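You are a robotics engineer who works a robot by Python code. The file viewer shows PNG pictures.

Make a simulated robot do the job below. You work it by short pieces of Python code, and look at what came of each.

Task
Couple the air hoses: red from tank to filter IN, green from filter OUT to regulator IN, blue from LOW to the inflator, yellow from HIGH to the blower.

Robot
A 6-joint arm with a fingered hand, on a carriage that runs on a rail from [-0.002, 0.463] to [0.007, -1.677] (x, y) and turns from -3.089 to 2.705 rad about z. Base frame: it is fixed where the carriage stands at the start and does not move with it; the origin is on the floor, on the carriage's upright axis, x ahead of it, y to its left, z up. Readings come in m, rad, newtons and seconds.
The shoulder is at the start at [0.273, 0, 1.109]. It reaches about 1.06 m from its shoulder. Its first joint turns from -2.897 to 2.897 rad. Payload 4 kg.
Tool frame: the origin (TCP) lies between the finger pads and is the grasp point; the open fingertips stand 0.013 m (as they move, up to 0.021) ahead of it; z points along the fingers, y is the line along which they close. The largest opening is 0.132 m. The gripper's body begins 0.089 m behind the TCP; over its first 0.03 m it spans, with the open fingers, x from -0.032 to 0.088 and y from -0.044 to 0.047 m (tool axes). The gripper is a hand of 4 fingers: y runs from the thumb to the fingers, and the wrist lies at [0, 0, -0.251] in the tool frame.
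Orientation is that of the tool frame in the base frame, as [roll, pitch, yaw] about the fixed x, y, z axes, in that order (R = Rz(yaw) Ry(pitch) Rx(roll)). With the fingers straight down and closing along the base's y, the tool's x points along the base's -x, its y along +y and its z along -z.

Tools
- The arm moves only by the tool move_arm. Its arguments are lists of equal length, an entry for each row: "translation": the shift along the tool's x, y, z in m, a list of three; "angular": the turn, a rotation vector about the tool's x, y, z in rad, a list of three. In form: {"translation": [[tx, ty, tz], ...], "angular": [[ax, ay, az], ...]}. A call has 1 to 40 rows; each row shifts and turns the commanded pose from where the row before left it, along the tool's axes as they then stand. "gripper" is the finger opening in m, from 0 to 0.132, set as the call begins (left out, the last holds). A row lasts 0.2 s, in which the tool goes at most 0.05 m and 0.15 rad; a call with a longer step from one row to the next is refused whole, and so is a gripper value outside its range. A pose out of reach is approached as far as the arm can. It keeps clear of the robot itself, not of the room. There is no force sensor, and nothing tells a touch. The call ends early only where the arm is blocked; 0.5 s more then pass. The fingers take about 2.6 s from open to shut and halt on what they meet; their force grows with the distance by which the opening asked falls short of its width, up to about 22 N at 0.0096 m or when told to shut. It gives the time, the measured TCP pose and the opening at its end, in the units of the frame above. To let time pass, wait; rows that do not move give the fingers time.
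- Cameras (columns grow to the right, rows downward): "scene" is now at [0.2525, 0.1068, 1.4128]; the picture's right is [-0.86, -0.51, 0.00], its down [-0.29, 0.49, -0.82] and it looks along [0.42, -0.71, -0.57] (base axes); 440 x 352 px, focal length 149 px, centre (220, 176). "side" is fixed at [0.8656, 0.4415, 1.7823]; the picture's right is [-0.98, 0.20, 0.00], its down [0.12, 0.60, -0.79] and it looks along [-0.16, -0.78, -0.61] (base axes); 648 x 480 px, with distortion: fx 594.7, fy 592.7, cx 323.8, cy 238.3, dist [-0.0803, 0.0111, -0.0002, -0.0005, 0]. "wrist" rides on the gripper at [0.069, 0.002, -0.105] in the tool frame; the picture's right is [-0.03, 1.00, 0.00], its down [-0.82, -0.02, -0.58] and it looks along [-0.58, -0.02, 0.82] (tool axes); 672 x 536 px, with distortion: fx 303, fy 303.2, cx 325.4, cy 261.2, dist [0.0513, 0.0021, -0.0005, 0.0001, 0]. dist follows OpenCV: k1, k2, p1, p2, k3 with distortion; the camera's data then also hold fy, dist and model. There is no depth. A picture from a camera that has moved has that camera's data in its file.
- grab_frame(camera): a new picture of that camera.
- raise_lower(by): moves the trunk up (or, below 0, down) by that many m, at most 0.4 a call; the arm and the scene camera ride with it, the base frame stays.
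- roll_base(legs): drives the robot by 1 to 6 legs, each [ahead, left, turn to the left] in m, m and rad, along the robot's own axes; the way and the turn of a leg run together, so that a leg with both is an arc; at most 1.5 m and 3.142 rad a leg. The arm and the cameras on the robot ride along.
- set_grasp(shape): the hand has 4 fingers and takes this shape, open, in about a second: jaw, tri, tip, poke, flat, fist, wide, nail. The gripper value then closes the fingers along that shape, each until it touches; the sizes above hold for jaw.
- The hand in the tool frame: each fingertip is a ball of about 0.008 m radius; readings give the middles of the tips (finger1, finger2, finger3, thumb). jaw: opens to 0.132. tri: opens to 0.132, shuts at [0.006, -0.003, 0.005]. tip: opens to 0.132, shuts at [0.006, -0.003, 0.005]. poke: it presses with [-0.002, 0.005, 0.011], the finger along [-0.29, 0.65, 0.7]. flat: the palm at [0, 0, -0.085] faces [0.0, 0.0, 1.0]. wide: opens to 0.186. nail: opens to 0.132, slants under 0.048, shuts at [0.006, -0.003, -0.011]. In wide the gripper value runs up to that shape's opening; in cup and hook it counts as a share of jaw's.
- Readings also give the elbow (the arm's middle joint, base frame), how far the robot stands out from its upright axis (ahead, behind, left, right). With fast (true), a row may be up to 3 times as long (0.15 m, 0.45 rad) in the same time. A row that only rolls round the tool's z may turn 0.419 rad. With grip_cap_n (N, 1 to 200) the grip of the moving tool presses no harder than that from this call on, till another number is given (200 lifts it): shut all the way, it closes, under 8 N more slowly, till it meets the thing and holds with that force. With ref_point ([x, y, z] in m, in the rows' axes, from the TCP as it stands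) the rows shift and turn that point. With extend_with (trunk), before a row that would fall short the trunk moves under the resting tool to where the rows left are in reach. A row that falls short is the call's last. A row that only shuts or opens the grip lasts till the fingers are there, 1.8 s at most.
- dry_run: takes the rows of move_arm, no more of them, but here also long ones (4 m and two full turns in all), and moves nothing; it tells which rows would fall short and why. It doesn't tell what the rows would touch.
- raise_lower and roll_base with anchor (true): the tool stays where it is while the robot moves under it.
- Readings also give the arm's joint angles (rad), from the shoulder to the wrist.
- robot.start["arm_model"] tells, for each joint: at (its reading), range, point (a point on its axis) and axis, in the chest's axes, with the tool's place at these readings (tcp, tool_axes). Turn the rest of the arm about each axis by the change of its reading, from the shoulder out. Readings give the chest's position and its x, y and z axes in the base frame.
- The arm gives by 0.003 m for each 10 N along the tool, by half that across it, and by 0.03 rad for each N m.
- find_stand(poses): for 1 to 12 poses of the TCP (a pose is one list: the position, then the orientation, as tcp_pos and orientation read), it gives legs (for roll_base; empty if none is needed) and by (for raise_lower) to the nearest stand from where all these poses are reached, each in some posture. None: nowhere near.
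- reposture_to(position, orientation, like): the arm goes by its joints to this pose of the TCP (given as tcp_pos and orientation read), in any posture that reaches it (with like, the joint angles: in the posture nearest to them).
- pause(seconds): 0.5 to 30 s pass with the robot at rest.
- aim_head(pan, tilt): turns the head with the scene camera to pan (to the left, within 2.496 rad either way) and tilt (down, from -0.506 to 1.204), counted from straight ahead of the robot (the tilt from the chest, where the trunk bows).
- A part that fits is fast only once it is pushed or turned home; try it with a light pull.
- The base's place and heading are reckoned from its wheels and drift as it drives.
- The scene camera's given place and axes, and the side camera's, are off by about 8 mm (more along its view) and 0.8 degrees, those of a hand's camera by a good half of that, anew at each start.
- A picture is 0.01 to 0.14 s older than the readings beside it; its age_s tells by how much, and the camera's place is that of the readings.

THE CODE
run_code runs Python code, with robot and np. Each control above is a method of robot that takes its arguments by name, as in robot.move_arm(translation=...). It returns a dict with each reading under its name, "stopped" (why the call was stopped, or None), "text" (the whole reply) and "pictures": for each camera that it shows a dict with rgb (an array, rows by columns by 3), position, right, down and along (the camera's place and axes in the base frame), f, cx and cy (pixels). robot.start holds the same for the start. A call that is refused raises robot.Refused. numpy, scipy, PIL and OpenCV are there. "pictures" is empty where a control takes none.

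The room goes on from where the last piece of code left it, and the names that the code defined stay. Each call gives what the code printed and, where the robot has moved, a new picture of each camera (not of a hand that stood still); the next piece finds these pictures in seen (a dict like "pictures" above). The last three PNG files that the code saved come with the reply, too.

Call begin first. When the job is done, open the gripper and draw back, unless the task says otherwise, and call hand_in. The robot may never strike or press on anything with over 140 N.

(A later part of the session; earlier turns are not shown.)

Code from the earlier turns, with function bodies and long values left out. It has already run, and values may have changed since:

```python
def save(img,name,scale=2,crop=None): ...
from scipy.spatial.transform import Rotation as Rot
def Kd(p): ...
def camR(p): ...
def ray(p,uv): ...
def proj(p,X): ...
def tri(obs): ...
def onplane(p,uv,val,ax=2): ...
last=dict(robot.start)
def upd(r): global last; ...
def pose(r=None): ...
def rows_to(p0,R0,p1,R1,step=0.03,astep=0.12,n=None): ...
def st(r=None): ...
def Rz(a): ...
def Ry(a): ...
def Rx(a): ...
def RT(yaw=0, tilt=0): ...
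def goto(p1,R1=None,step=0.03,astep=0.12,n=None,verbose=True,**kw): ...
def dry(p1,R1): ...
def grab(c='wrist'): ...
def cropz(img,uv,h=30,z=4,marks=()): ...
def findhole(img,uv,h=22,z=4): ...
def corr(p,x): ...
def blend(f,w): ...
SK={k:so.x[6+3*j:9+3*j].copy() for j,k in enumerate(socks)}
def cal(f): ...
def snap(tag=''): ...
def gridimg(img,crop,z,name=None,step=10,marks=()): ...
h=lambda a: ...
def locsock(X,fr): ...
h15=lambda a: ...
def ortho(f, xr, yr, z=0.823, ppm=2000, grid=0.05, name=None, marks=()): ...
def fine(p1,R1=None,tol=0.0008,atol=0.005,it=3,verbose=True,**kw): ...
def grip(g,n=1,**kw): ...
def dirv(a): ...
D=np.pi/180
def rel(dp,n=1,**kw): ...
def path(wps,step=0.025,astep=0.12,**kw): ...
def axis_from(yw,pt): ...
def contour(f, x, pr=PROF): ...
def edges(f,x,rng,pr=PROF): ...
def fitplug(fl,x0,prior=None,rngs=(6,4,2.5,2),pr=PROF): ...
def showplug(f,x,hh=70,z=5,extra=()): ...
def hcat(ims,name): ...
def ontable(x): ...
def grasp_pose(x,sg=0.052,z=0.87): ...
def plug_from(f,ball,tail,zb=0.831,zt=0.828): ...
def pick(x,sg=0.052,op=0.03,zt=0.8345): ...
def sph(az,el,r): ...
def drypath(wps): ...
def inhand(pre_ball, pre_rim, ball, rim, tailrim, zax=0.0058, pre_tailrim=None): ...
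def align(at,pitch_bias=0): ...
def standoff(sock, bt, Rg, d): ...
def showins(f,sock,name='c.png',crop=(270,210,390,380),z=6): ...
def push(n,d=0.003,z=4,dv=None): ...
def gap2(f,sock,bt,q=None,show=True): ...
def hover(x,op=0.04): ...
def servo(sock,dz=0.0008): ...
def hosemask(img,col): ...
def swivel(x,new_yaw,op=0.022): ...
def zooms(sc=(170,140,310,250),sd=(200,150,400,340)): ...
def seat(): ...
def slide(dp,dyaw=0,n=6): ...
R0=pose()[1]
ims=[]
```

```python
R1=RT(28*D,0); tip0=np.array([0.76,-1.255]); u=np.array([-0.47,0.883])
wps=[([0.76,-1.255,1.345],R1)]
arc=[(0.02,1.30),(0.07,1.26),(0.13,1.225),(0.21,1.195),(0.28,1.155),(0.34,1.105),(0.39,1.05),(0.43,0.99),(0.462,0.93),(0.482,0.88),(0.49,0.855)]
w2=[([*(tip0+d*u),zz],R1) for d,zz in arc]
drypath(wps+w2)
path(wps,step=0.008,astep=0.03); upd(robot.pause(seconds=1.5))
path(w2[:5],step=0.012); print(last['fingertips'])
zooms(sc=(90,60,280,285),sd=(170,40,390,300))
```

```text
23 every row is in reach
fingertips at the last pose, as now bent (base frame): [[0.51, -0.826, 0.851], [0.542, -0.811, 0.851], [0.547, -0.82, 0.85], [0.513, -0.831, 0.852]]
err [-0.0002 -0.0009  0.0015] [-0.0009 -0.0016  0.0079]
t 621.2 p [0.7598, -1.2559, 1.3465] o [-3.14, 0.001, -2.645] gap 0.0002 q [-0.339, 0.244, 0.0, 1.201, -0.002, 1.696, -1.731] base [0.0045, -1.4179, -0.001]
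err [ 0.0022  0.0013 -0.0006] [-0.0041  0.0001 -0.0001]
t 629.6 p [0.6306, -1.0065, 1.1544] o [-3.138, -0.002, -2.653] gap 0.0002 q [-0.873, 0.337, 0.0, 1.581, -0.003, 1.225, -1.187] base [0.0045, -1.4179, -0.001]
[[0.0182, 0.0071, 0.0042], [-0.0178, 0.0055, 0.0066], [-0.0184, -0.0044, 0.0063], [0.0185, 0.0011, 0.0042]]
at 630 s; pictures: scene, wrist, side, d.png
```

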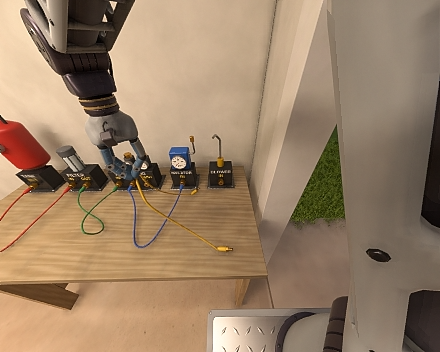

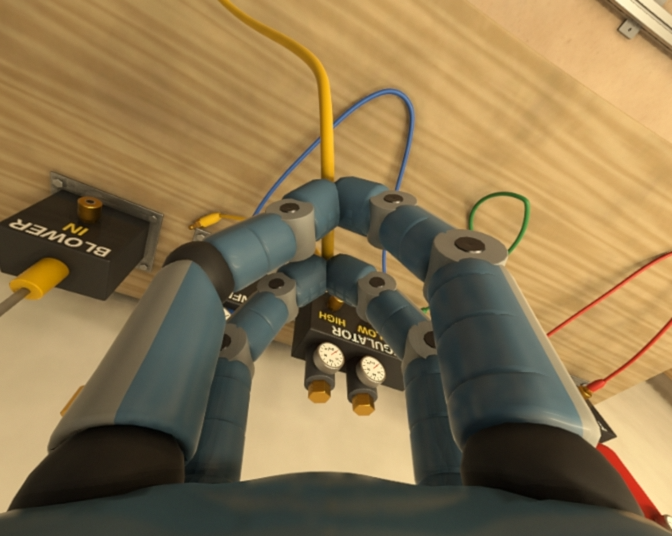

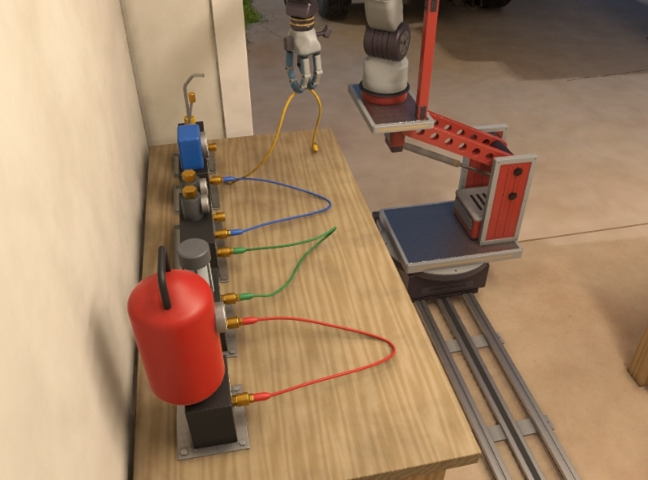

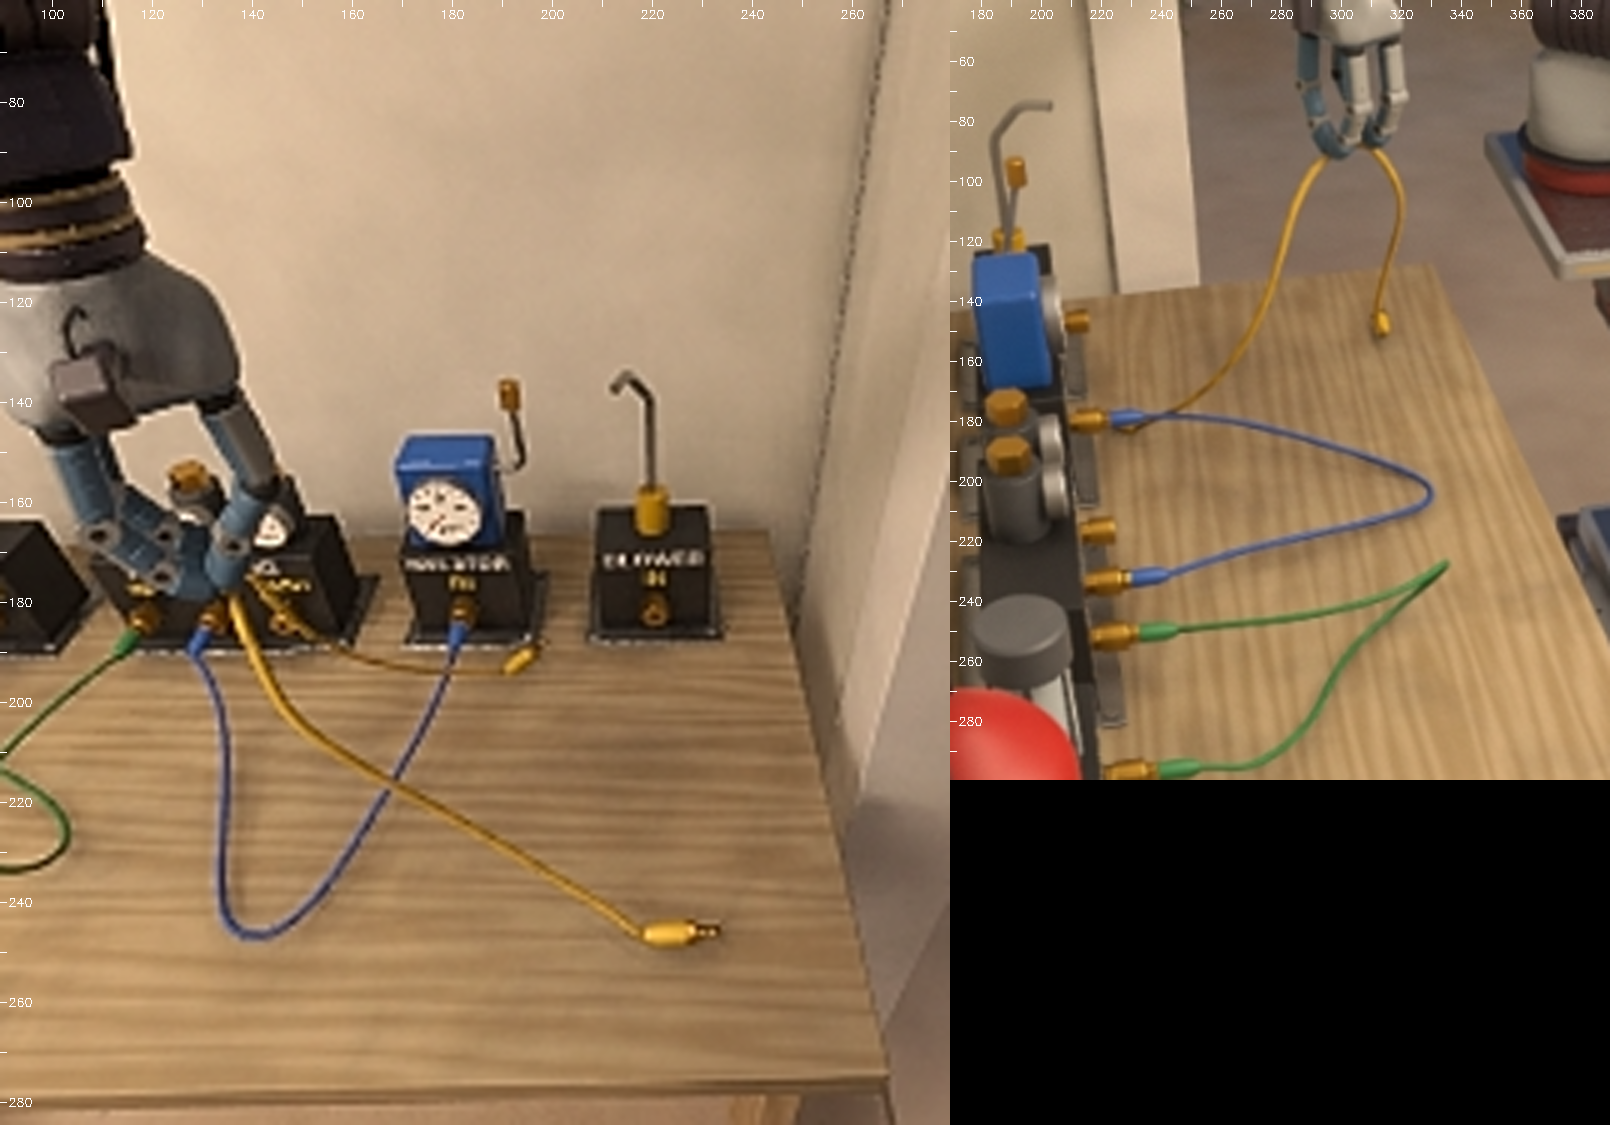

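```python
sc=grab('scene'); sd=grab('side'); f=snap()
hcat([gridimg(sc['rgb'],(135,165,205,215),10,step=5),gridimg(sd['rgb'],(210,145,280,195),10,step=5)],'d.png')
gridimg(f['rgb'],(170,180,290,260),10,'c.png')
print(proj(sc,SK['infl']),proj(sd,SK['infl']),proj(sc,SK['blow']),proj(sd,SK['blow']),proj(sc,SK['high']),proj(sd,SK['high']))
```

```text
[[183.4644 184.281 ]] [[217.992 183.266]] [[221.6138 183.9737]] [[213.8515 150.1079]] [[147.931  184.4186]] [[222.5583 219.7561]]
at 632 s; pictures: d.png, c.png
```

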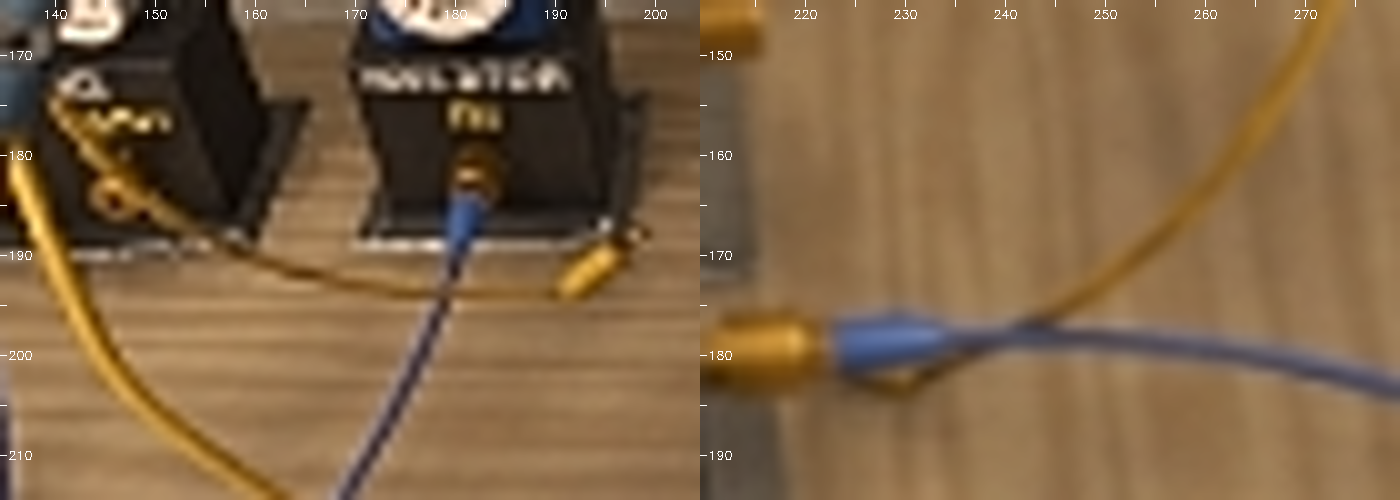

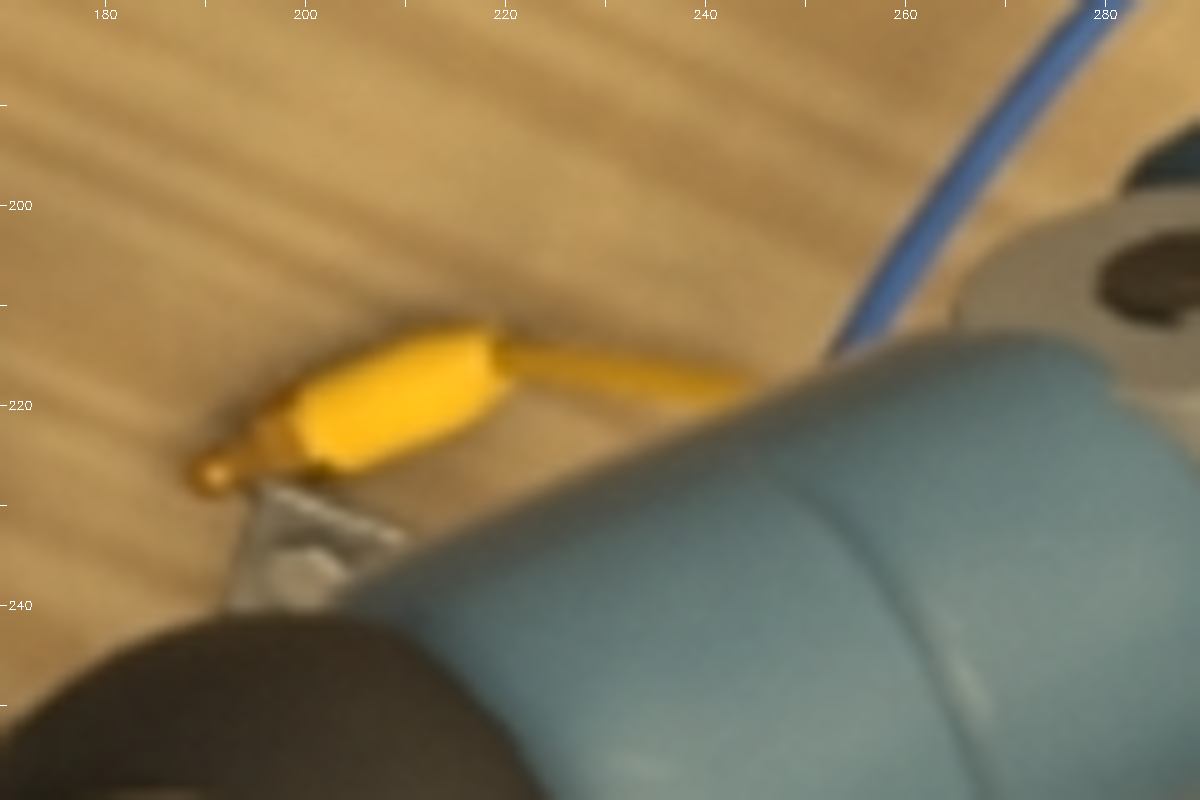

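```python
path([([0.64,-0.98,1.18],RT(45*D,0)),([0.65,-0.96,1.20],RT(62*D,0))],step=0.005,astep=0.035); print(last['fingertips'])
zooms(sc=(90,100,280,285),sd=(170,40,390,300))
```

```text
err [ 0.0002  0.001  -0.0007] [ 0.003   0.0013 -0.0075]
t 637.8 p [0.6502, -0.959, 1.1993] o [3.139, 0.002, -2.067] gap 0.0002 q [-0.895, 0.438, 0.0, 1.304, 0.003, 1.4, -1.752] base [0.0045, -1.4179, -0.001]
[[0.0182, 0.0071, 0.0042], [-0.0178, 0.0055, 0.0066], [-0.0184, -0.0044, 0.0063], [0.0185, 0.0011, 0.0042]]
at 638 s; pictures: scene, wrist, side, d.png
```

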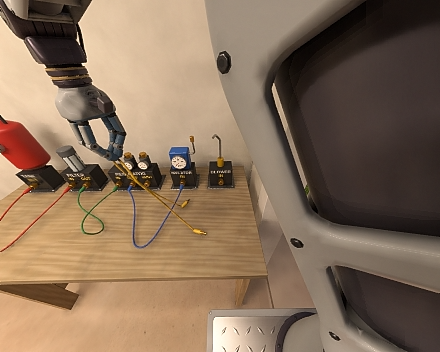

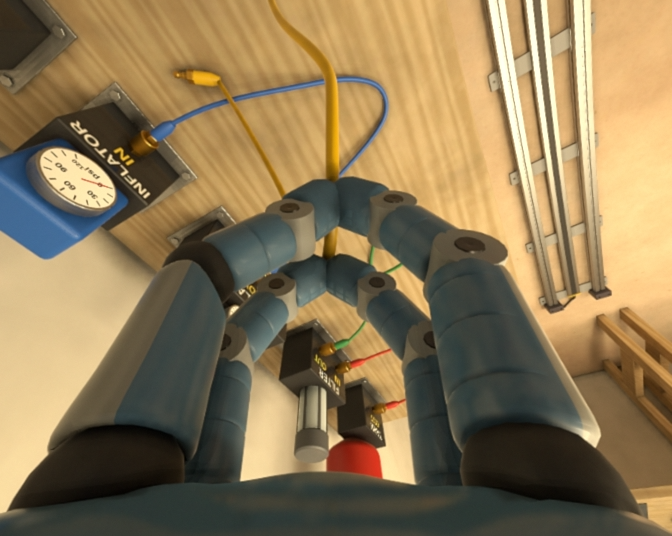

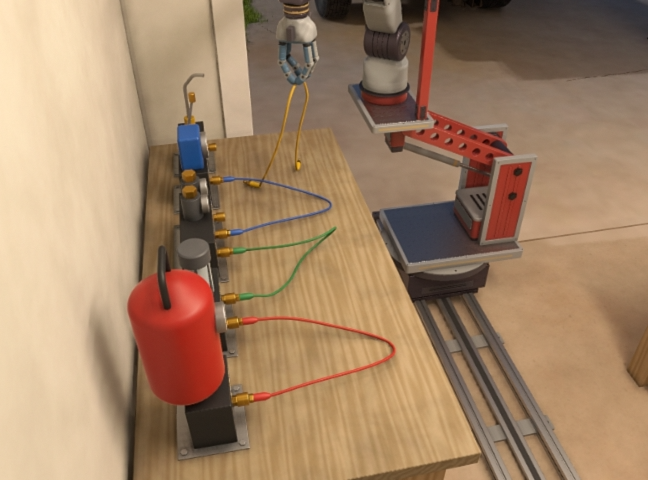

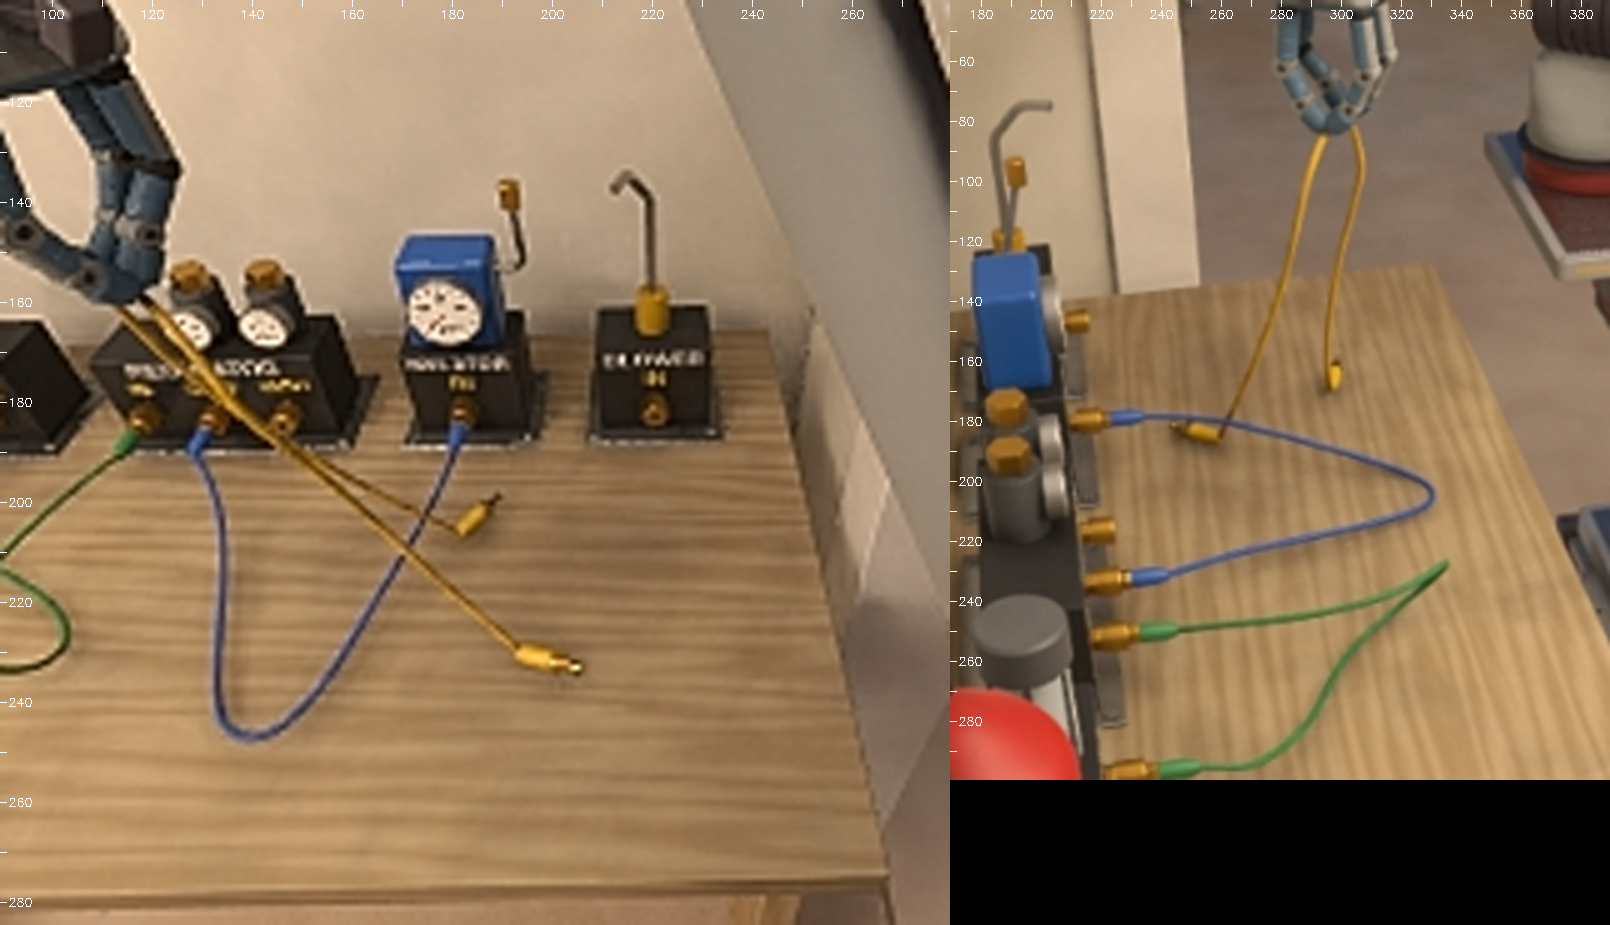

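```python
sc=grab('scene'); sd=grab('side'); f=snap()
hcat([gridimg(f['rgb'],(160,55,280,135),7),gridimg(sc['rgb'],(160,190,210,240),11,step=5)],'c.png')
print(onplane(f,[178,75],0.828),onplane(f,[220,80],0.828))
print('outer',onplane(sc,[205,233],0.828),onplane(sc,[193,230],0.828),'inner',onplane(sc,[189,199],0.828),onplane(sc,[182,206],0.828))
```

```text
[ 0.8055 -1.0813  0.828 ] [ 0.761  -1.0512  0.828 ]
outer [ 0.6223 -1.1721  0.828 ] [ 0.6359 -1.1207  0.828 ] inner [ 0.8069 -1.0772  0.828 ] [ 0.7624 -1.0502  0.828 ]
at 640 s; pictures: c.png
```

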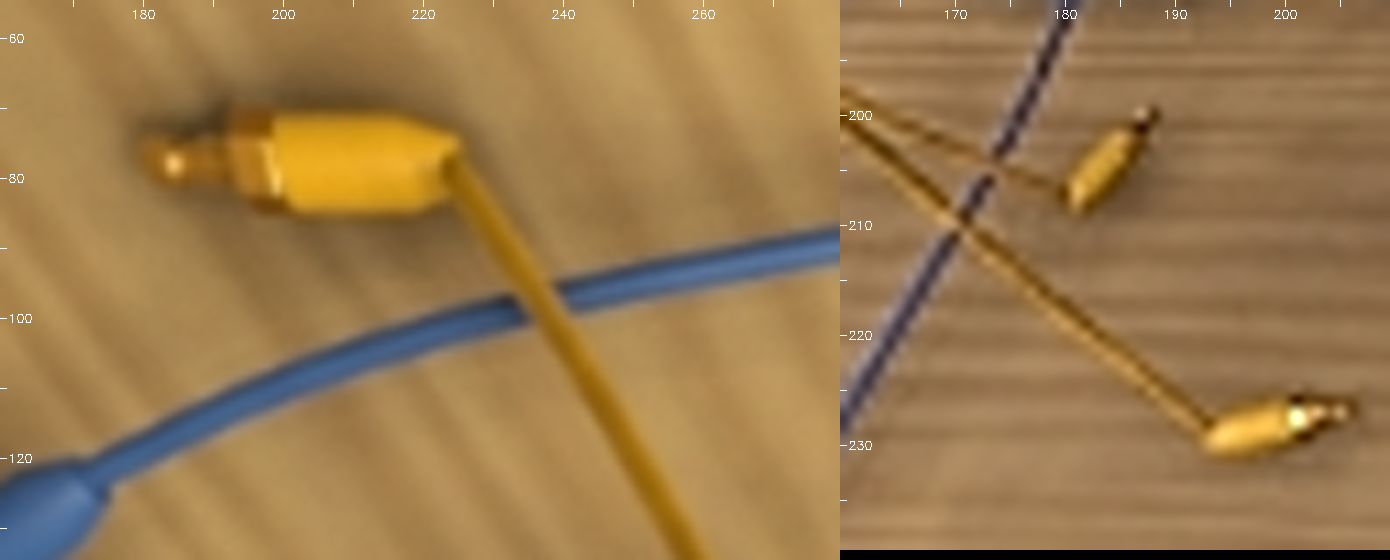

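```python
R2=RT(90*D,0)
wps=[([0.69,-1.05,1.26],RT(62*D,0)),([0.70,-1.07,1.33],RT(62*D,0)),([0.71,-1.06,1.38],RT(66*D,0)),([0.75,-1.02,1.38],R2)]
drypath(wps)
path(wps,step=0.008,astep=0.03); upd(robot.pause(seconds=4)); print(last['fingertips'])
zooms(sc=(90,100,280,285),sd=(170,40,390,300))
```

```text
10 would fall short: row 10 (row 10: joint 5 at its end (1 is at the shoulder); short by 0.02 m and 0.14 rad; the last pose is in reach with the trunk moved by 0.05 m; with extend_with the robot looks for a place from which the rows are in reach)
fingertips at the last pose, as now bent (base frame): [[0.743, -1.039, 1.377], [0.745, -1.003, 1.376], [0.754, -1.003, 1.376], [0.749, -1.04, 1.378]]
err [-0.0148 -0.0139 -0.0011] [ 0.0014 -0.0107 -0.1192]
t 651.3 p [0.7352, -1.0339, 1.3789] o [-3.131, 0.002, -1.69] gap 0.0002 q [-0.709, 0.613, 0.0, 0.515, -0.007, 2.007, -2.32] base [0.0045, -1.4179, -0.001]
[[0.0182, 0.0071, 0.0042], [-0.0184, 0.0051, 0.0065], [-0.0184, -0.0044, 0.0063], [0.0185, 0.0011, 0.0042]]
at 655 s; pictures: scene, wrist, side, d.png
```

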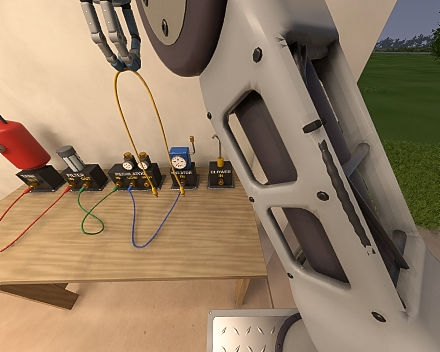

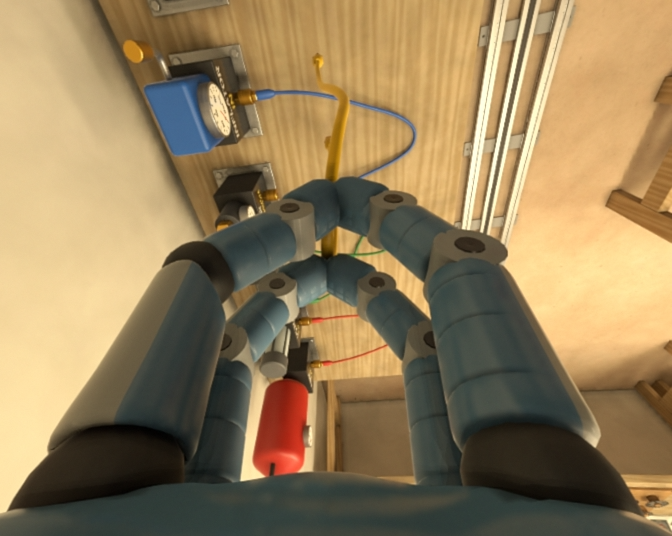

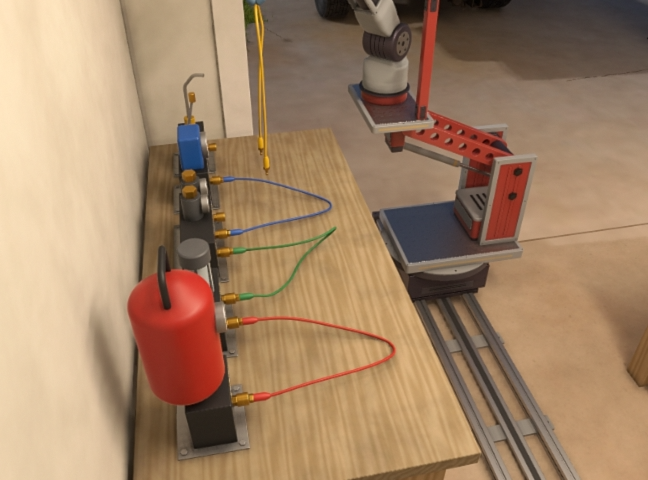

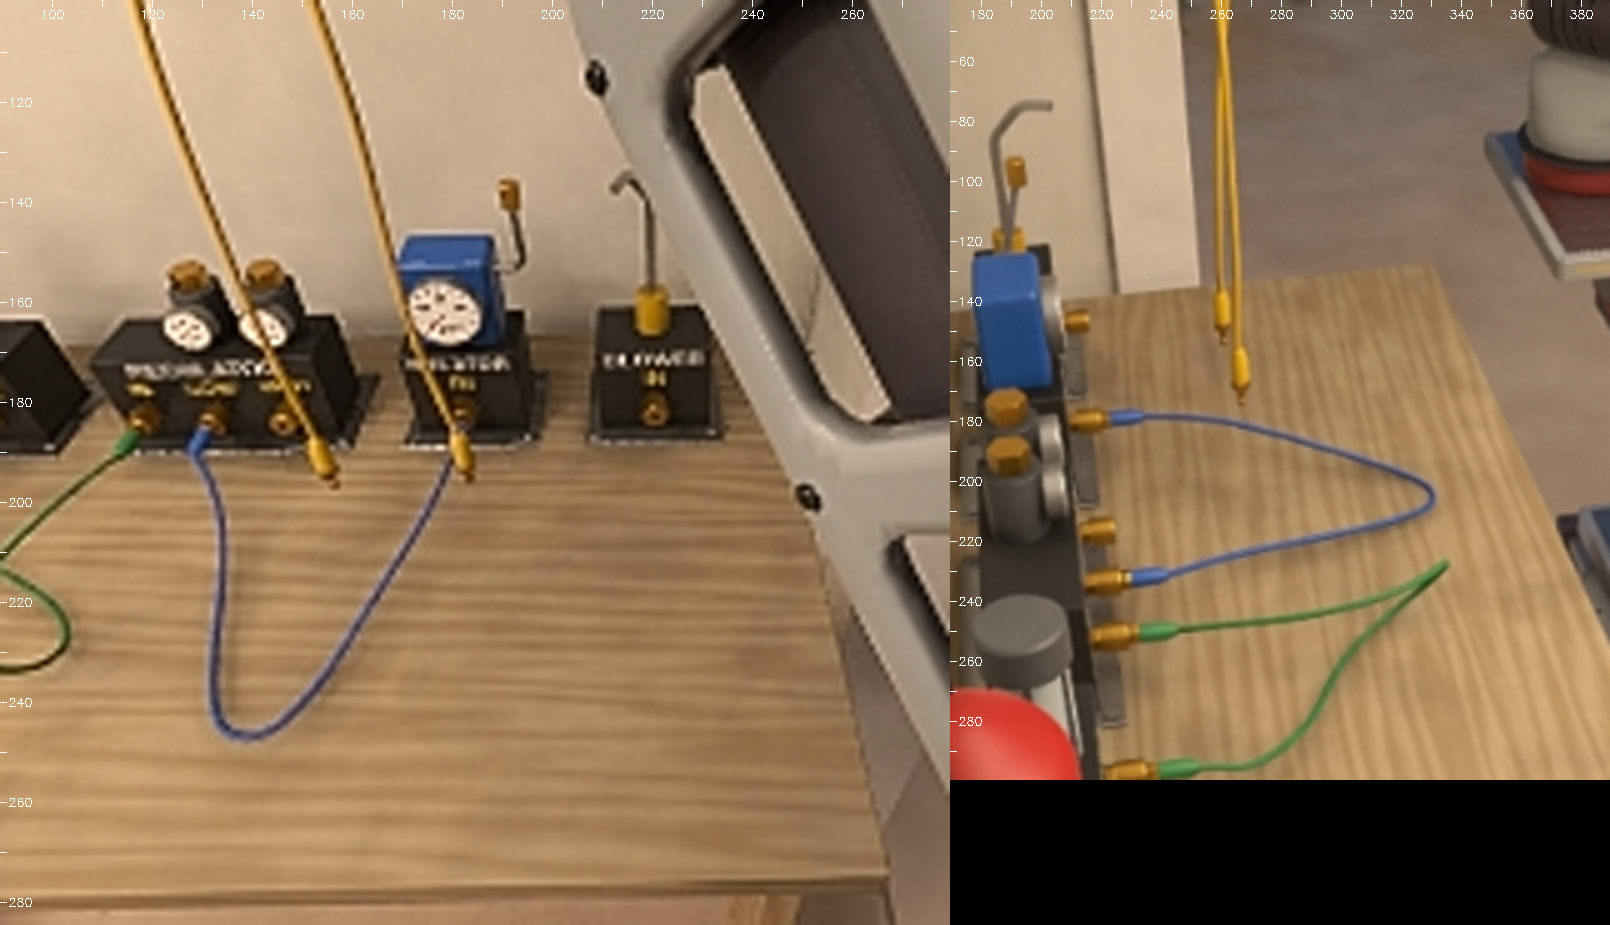

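```python
R2=RT(86*D,0)
wps=[([0.735,-1.035,1.345],RT(83*D,0)),([0.775,-1.035,1.325],R2)]
w2=[([0.765,-1.035,1.295],R2),([0.72,-1.04,1.26],R2),([0.67,-1.05,1.225],R2),([0.62,-1.065,1.185],R2),([0.575,-1.08,1.13],R2)]
drypath(wps+w2)
path(wps,step=0.005,astep=0.03); upd(robot.pause(seconds=1.0))
path(w2,step=0.01); print(last['fingertips'])
zooms(sc=(90,100,280,285),sd=(170,40,390,300))
```

```text
11 every row is in reach
fingertips at the last pose, as now bent (base frame): [[0.568, -1.097, 1.126], [0.572, -1.061, 1.125], [0.581, -1.062, 1.125], [0.574, -1.098, 1.127]]
err [ 0.0019 -0.0008  0.0001] [0.0052 0.0032 0.0046]
t 661.1 p [0.7769, -1.0358, 1.3251] o [3.138, 0.005, -1.636] gap 0.0002 q [-0.661, 0.635, 0.0, 0.634, 0.007, 1.871, -2.414] base [0.0045, -1.4179, -0.001]
err [-0.0005  0.0038 -0.001 ] [ 0.0034  0.0054 -0.0034]
t 669.1 p [0.5745, -1.0762, 1.129] o [3.136, 0.003, -1.644] gap 0.0002 q [-0.86, 0.154, 0.0, 1.906, 0.007, 1.082, -2.211] base [0.0045, -1.4179, -0.001]
[[0.0182, 0.0071, 0.0042], [-0.0184, 0.0051, 0.0065], [-0.0184, -0.0044, 0.0063], [0.0185, 0.0011, 0.0042]]
at 669 s; pictures: scene, wrist, side, d.png
```

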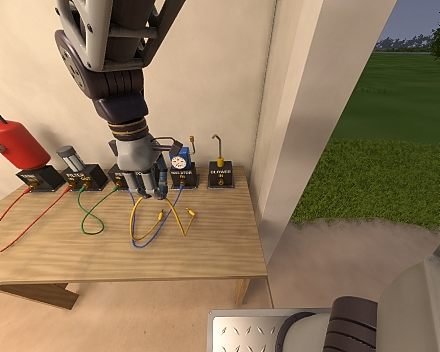

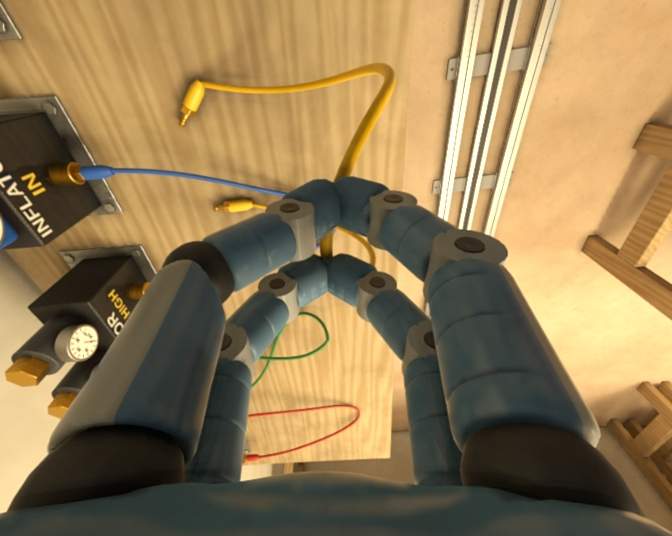

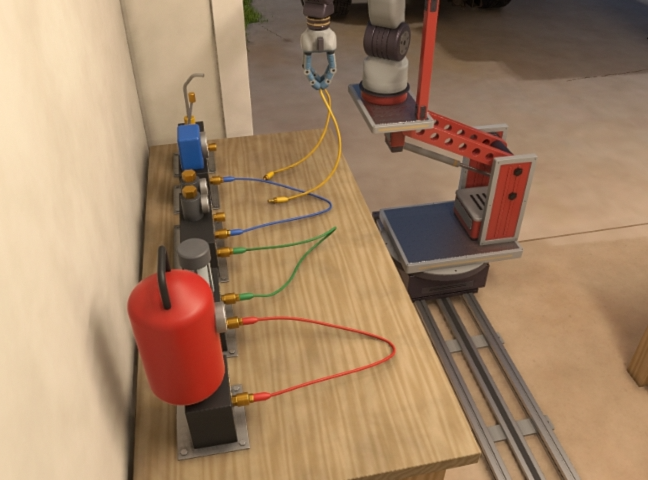

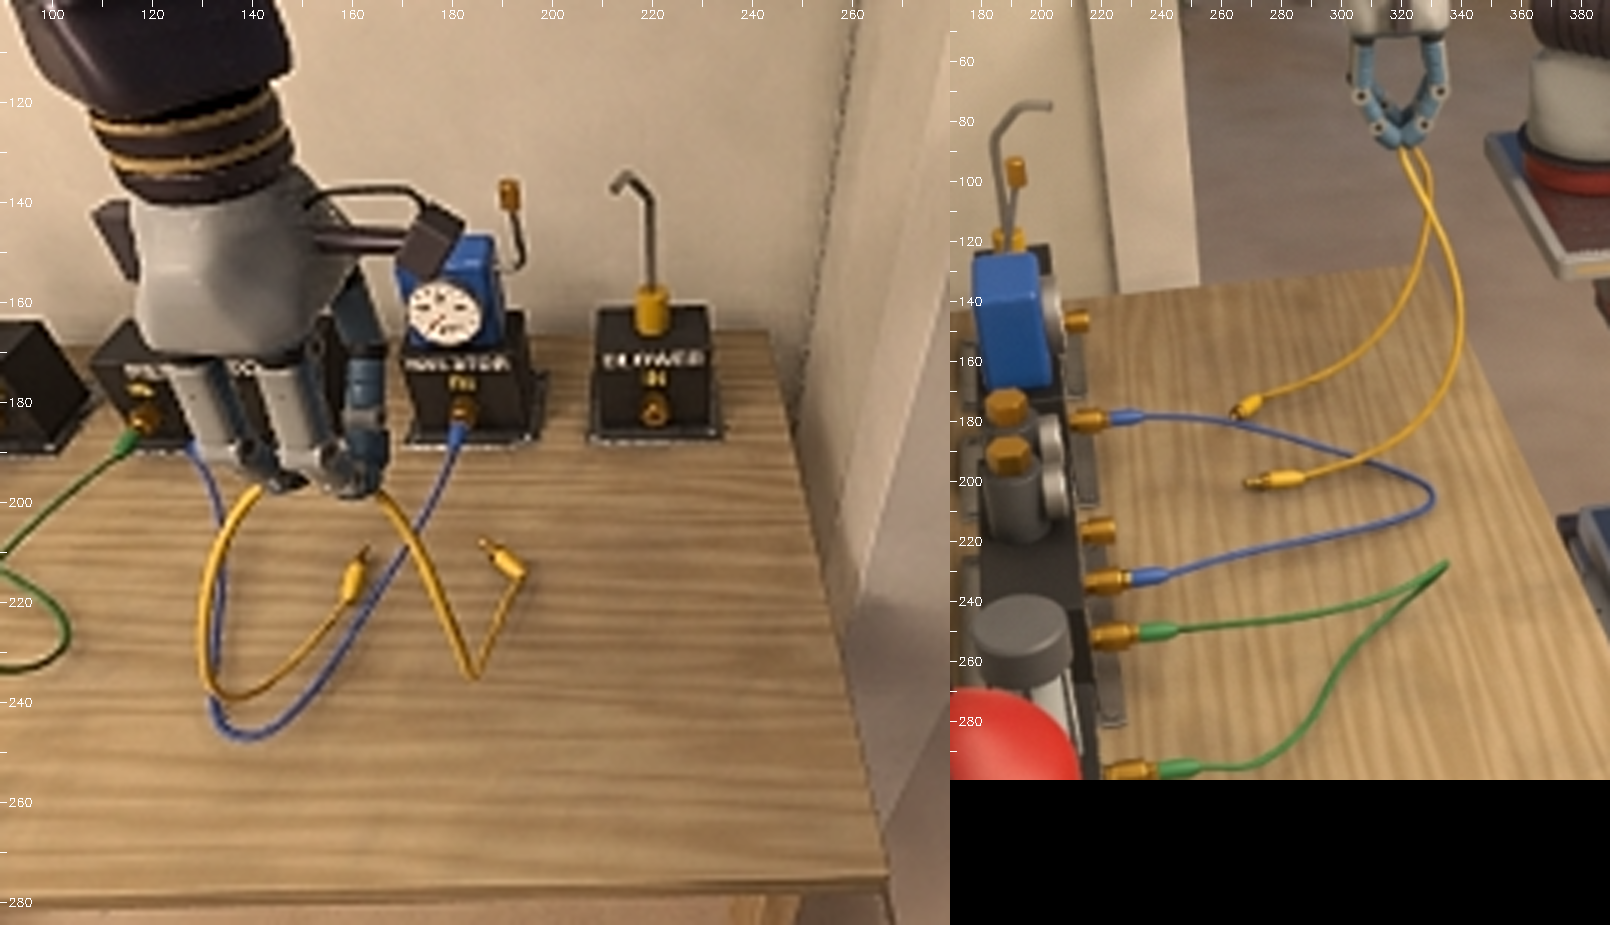

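```python
Ra=Ry(-20*D)@R2; Rb=Ry(-35*D)@R2
wps=[([0.53,-1.075,1.07],Ra),([0.49,-1.075,1.0],Rb)]
drypath(wps+[([0.46,-1.075,0.92],Rb),([0.45,-1.075,0.87],Rb)])
path(wps,step=0.01,astep=0.05); print(last['fingertips'])
zooms(sc=(90,140,280,325),sd=(190,60,410,300))
```

```text
9 would fall short: row 4, 5, 6, 7, 8, 9 (row 4: the arm would meet the robot's body; short by 0.012 m and 0.035 rad; the last pose is in reach with the trunk moved by 0.05 m; with extend_with the robot looks for a place from which the rows are in reach)
fingertips at the last pose, as now bent (base frame): [[0.447, -1.095, 0.862], [0.452, -1.06, 0.864], [0.459, -1.06, 0.869], [0.451, -1.097, 0.866]]
err [ 0.0269 -0.0027  0.0467] [-0.003   0.1705  0.0027]
t 673.8 p [0.5169, -1.0777, 1.0467] o [-2.702, 0.027, -1.631] gap 0.0002 q [-1.211, 0.113, 0.0, 2.292, -0.677, 0.691, -1.344] base [0.0045, -1.4179, -0.001]
[[0.0182, 0.0071, 0.0042], [-0.0184, 0.0051, 0.0065], [-0.0184, -0.0044, 0.0063], [0.0185, 0.0011, 0.0042]]
at 674 s; pictures: scene, wrist, side, d.png
```

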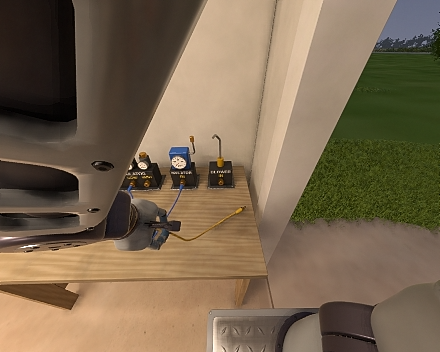

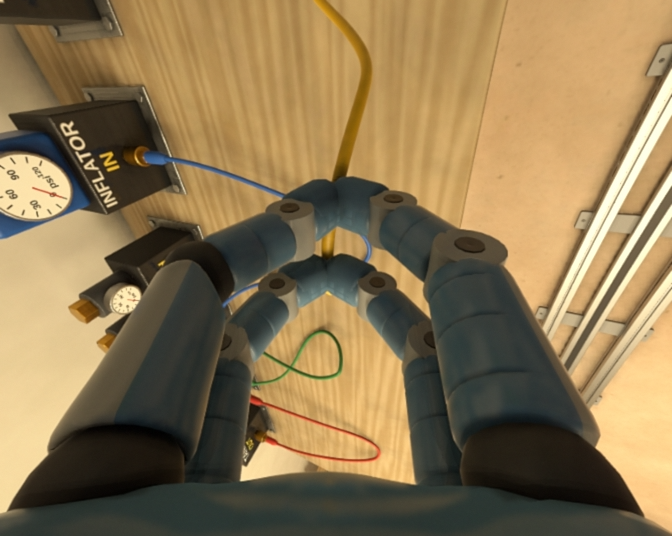

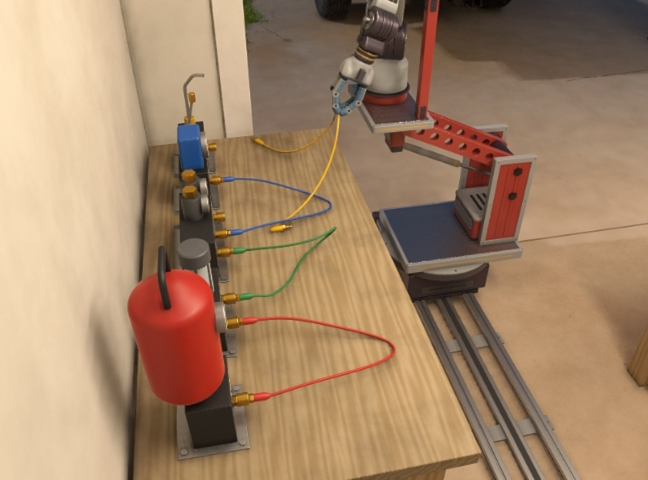

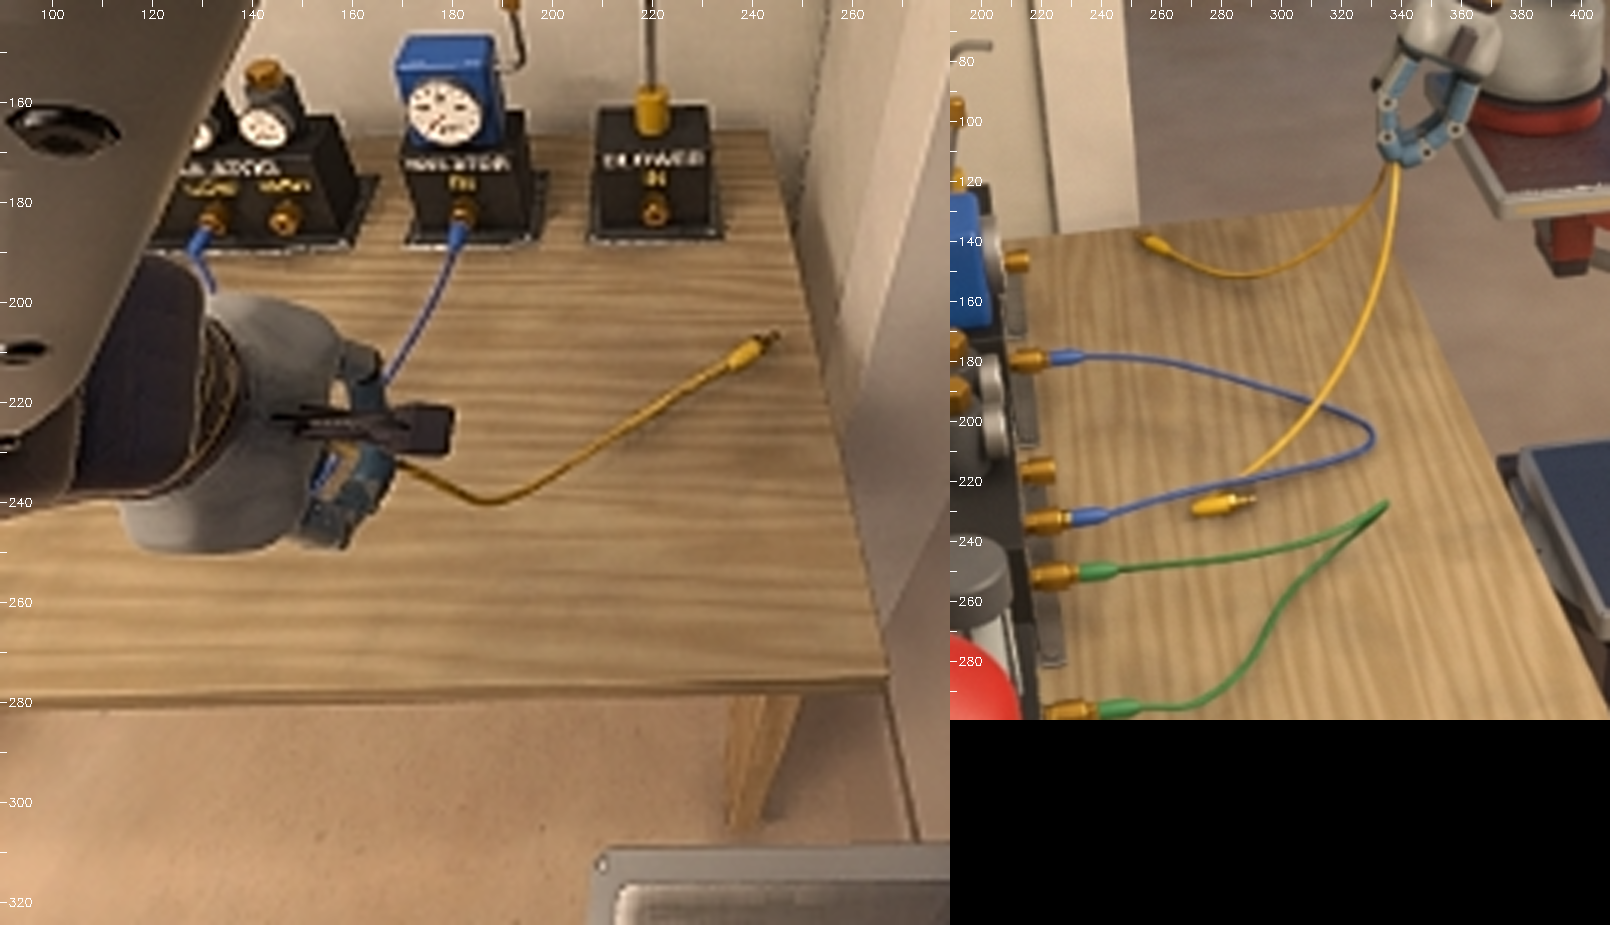

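```python
wps=[([0.54,-1.09,1.11],Ry(-10*D)@R2),([0.58,-1.10,1.18],R2)]
drypath(wps)
path(wps,step=0.008,astep=0.04); print(last['fingertips'])
zooms(sc=(90,140,280,325),sd=(190,60,410,300))
```

```text
4 every row is in reach
fingertips at the last pose, as now bent (base frame): [[0.572, -1.117, 1.176], [0.577, -1.082, 1.175], [0.586, -1.082, 1.175], [0.578, -1.119, 1.177]]
err [-0.0009 -0.0003  0.0012] [ 0.0049 -0.0019 -0.0004]
t 680.2 p [0.5791, -1.1003, 1.1812] o [-3.14, 0.005, -1.641] gap 0.0002 q [-0.82, 0.08, 0.0, 1.854, 0.003, 1.203, -2.253] base [0.0045, -1.4179, -0.001]
[[0.0182, 0.0071, 0.0042], [-0.0184, 0.0051, 0.0065], [-0.0184, -0.0044, 0.0063], [0.0185, 0.0011, 0.0042]]
at 680 s; pictures: scene, wrist, side, d.png
```

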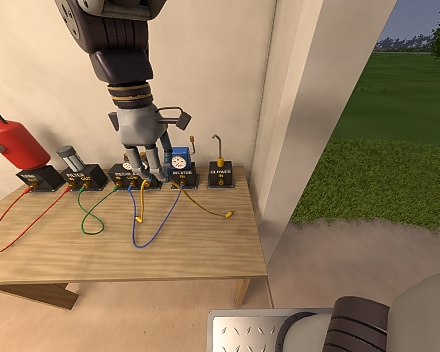

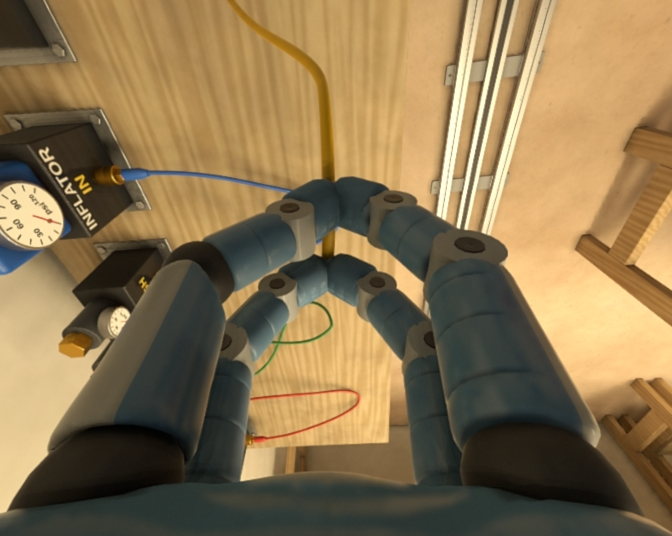

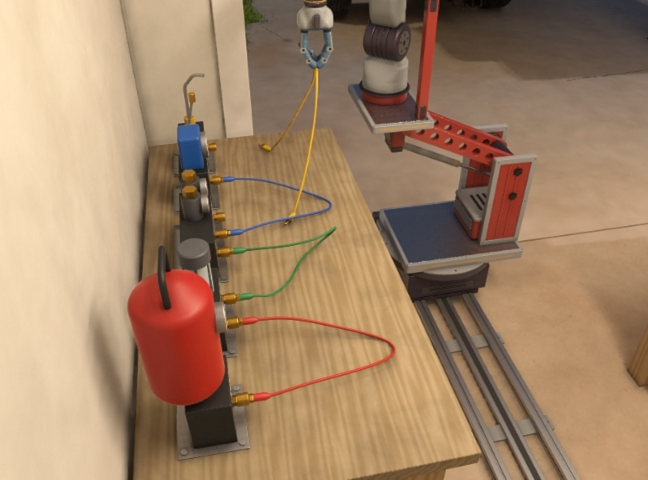

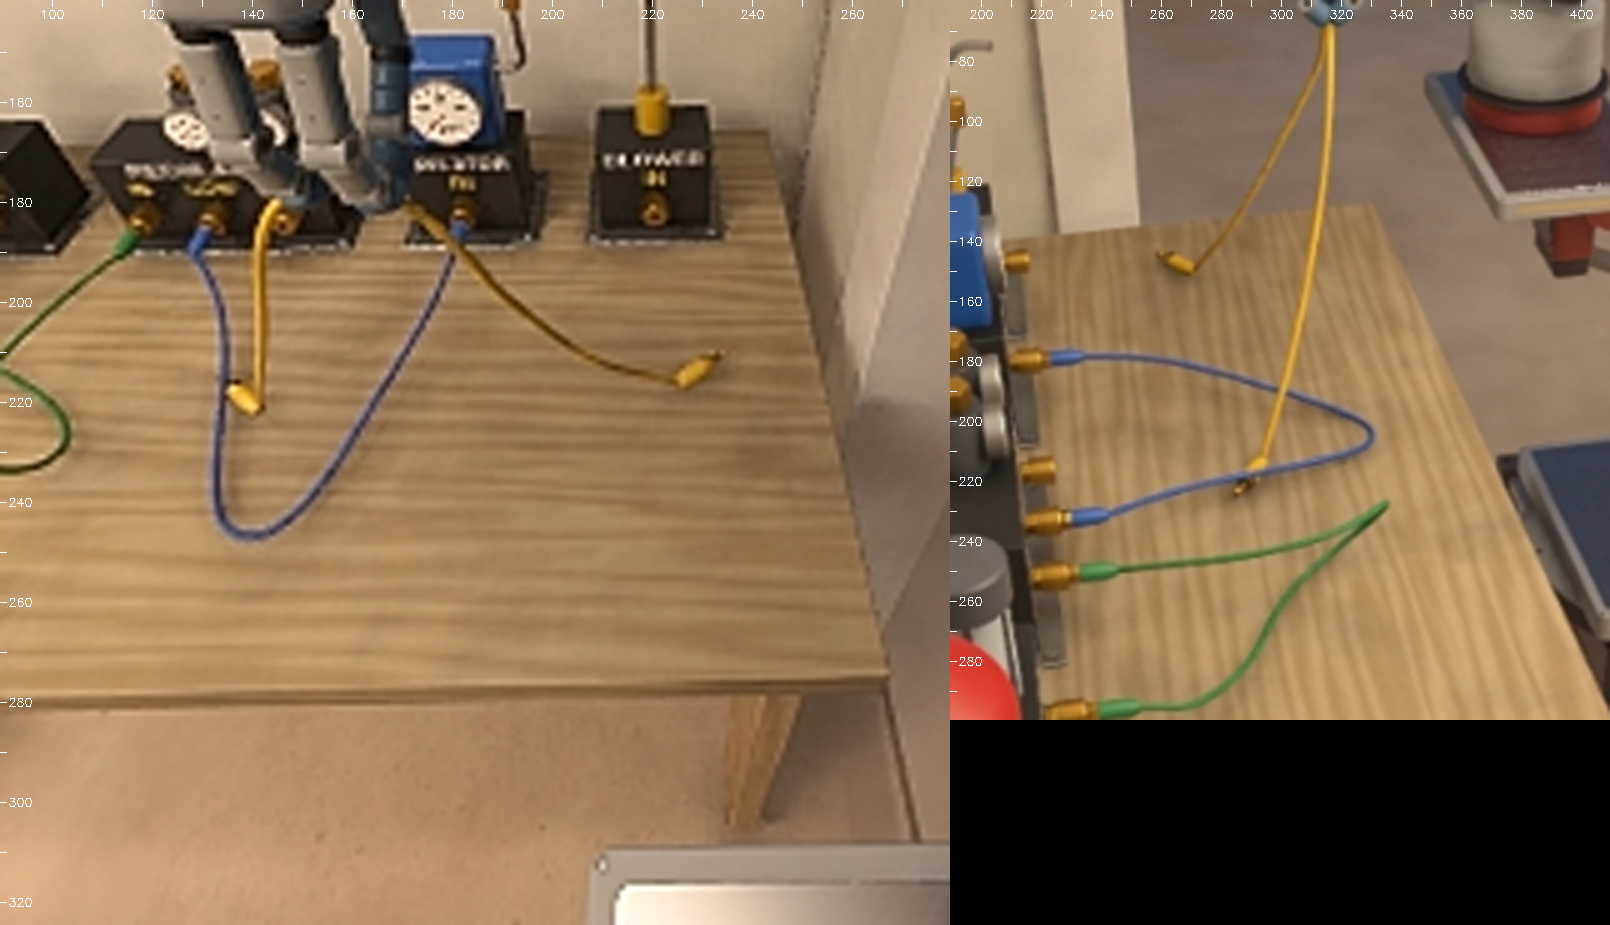

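```python
def arcw(th,r=0.335,xc=0.675,y=-1.085,R=R2): return ([xc-r*np.sin(th*D),y,0.835+r*np.cos(th*D)],R)
drypath([arcw(t) for t in (30,40,50,60,70,80)])
print(robot.find_stand(poses=[list(arcw(t)[0])+list(Rot.from_matrix(R2).as_euler('xyz')) for t in (17,30,45,60,75,85)])['text'])
```

```text
12 would fall short: row 7, 8, 9, 10, 11, 12 (row 7: the arm would meet the robot's body; short by 0.006 m and 0.0 rad; the last pose is in reach with the trunk moved by 0.1 m; with extend_with the robot looks for a place from which the rows are in reach)
fingertips at the last pose, as now bent (base frame): [[0.337, -1.103, 0.889], [0.341, -1.067, 0.888], [0.35, -1.067, 0.888], [0.343, -1.104, 0.89]]
legs: []
by: 0.2
at 682 s; pictures: scene, wrist, side
```

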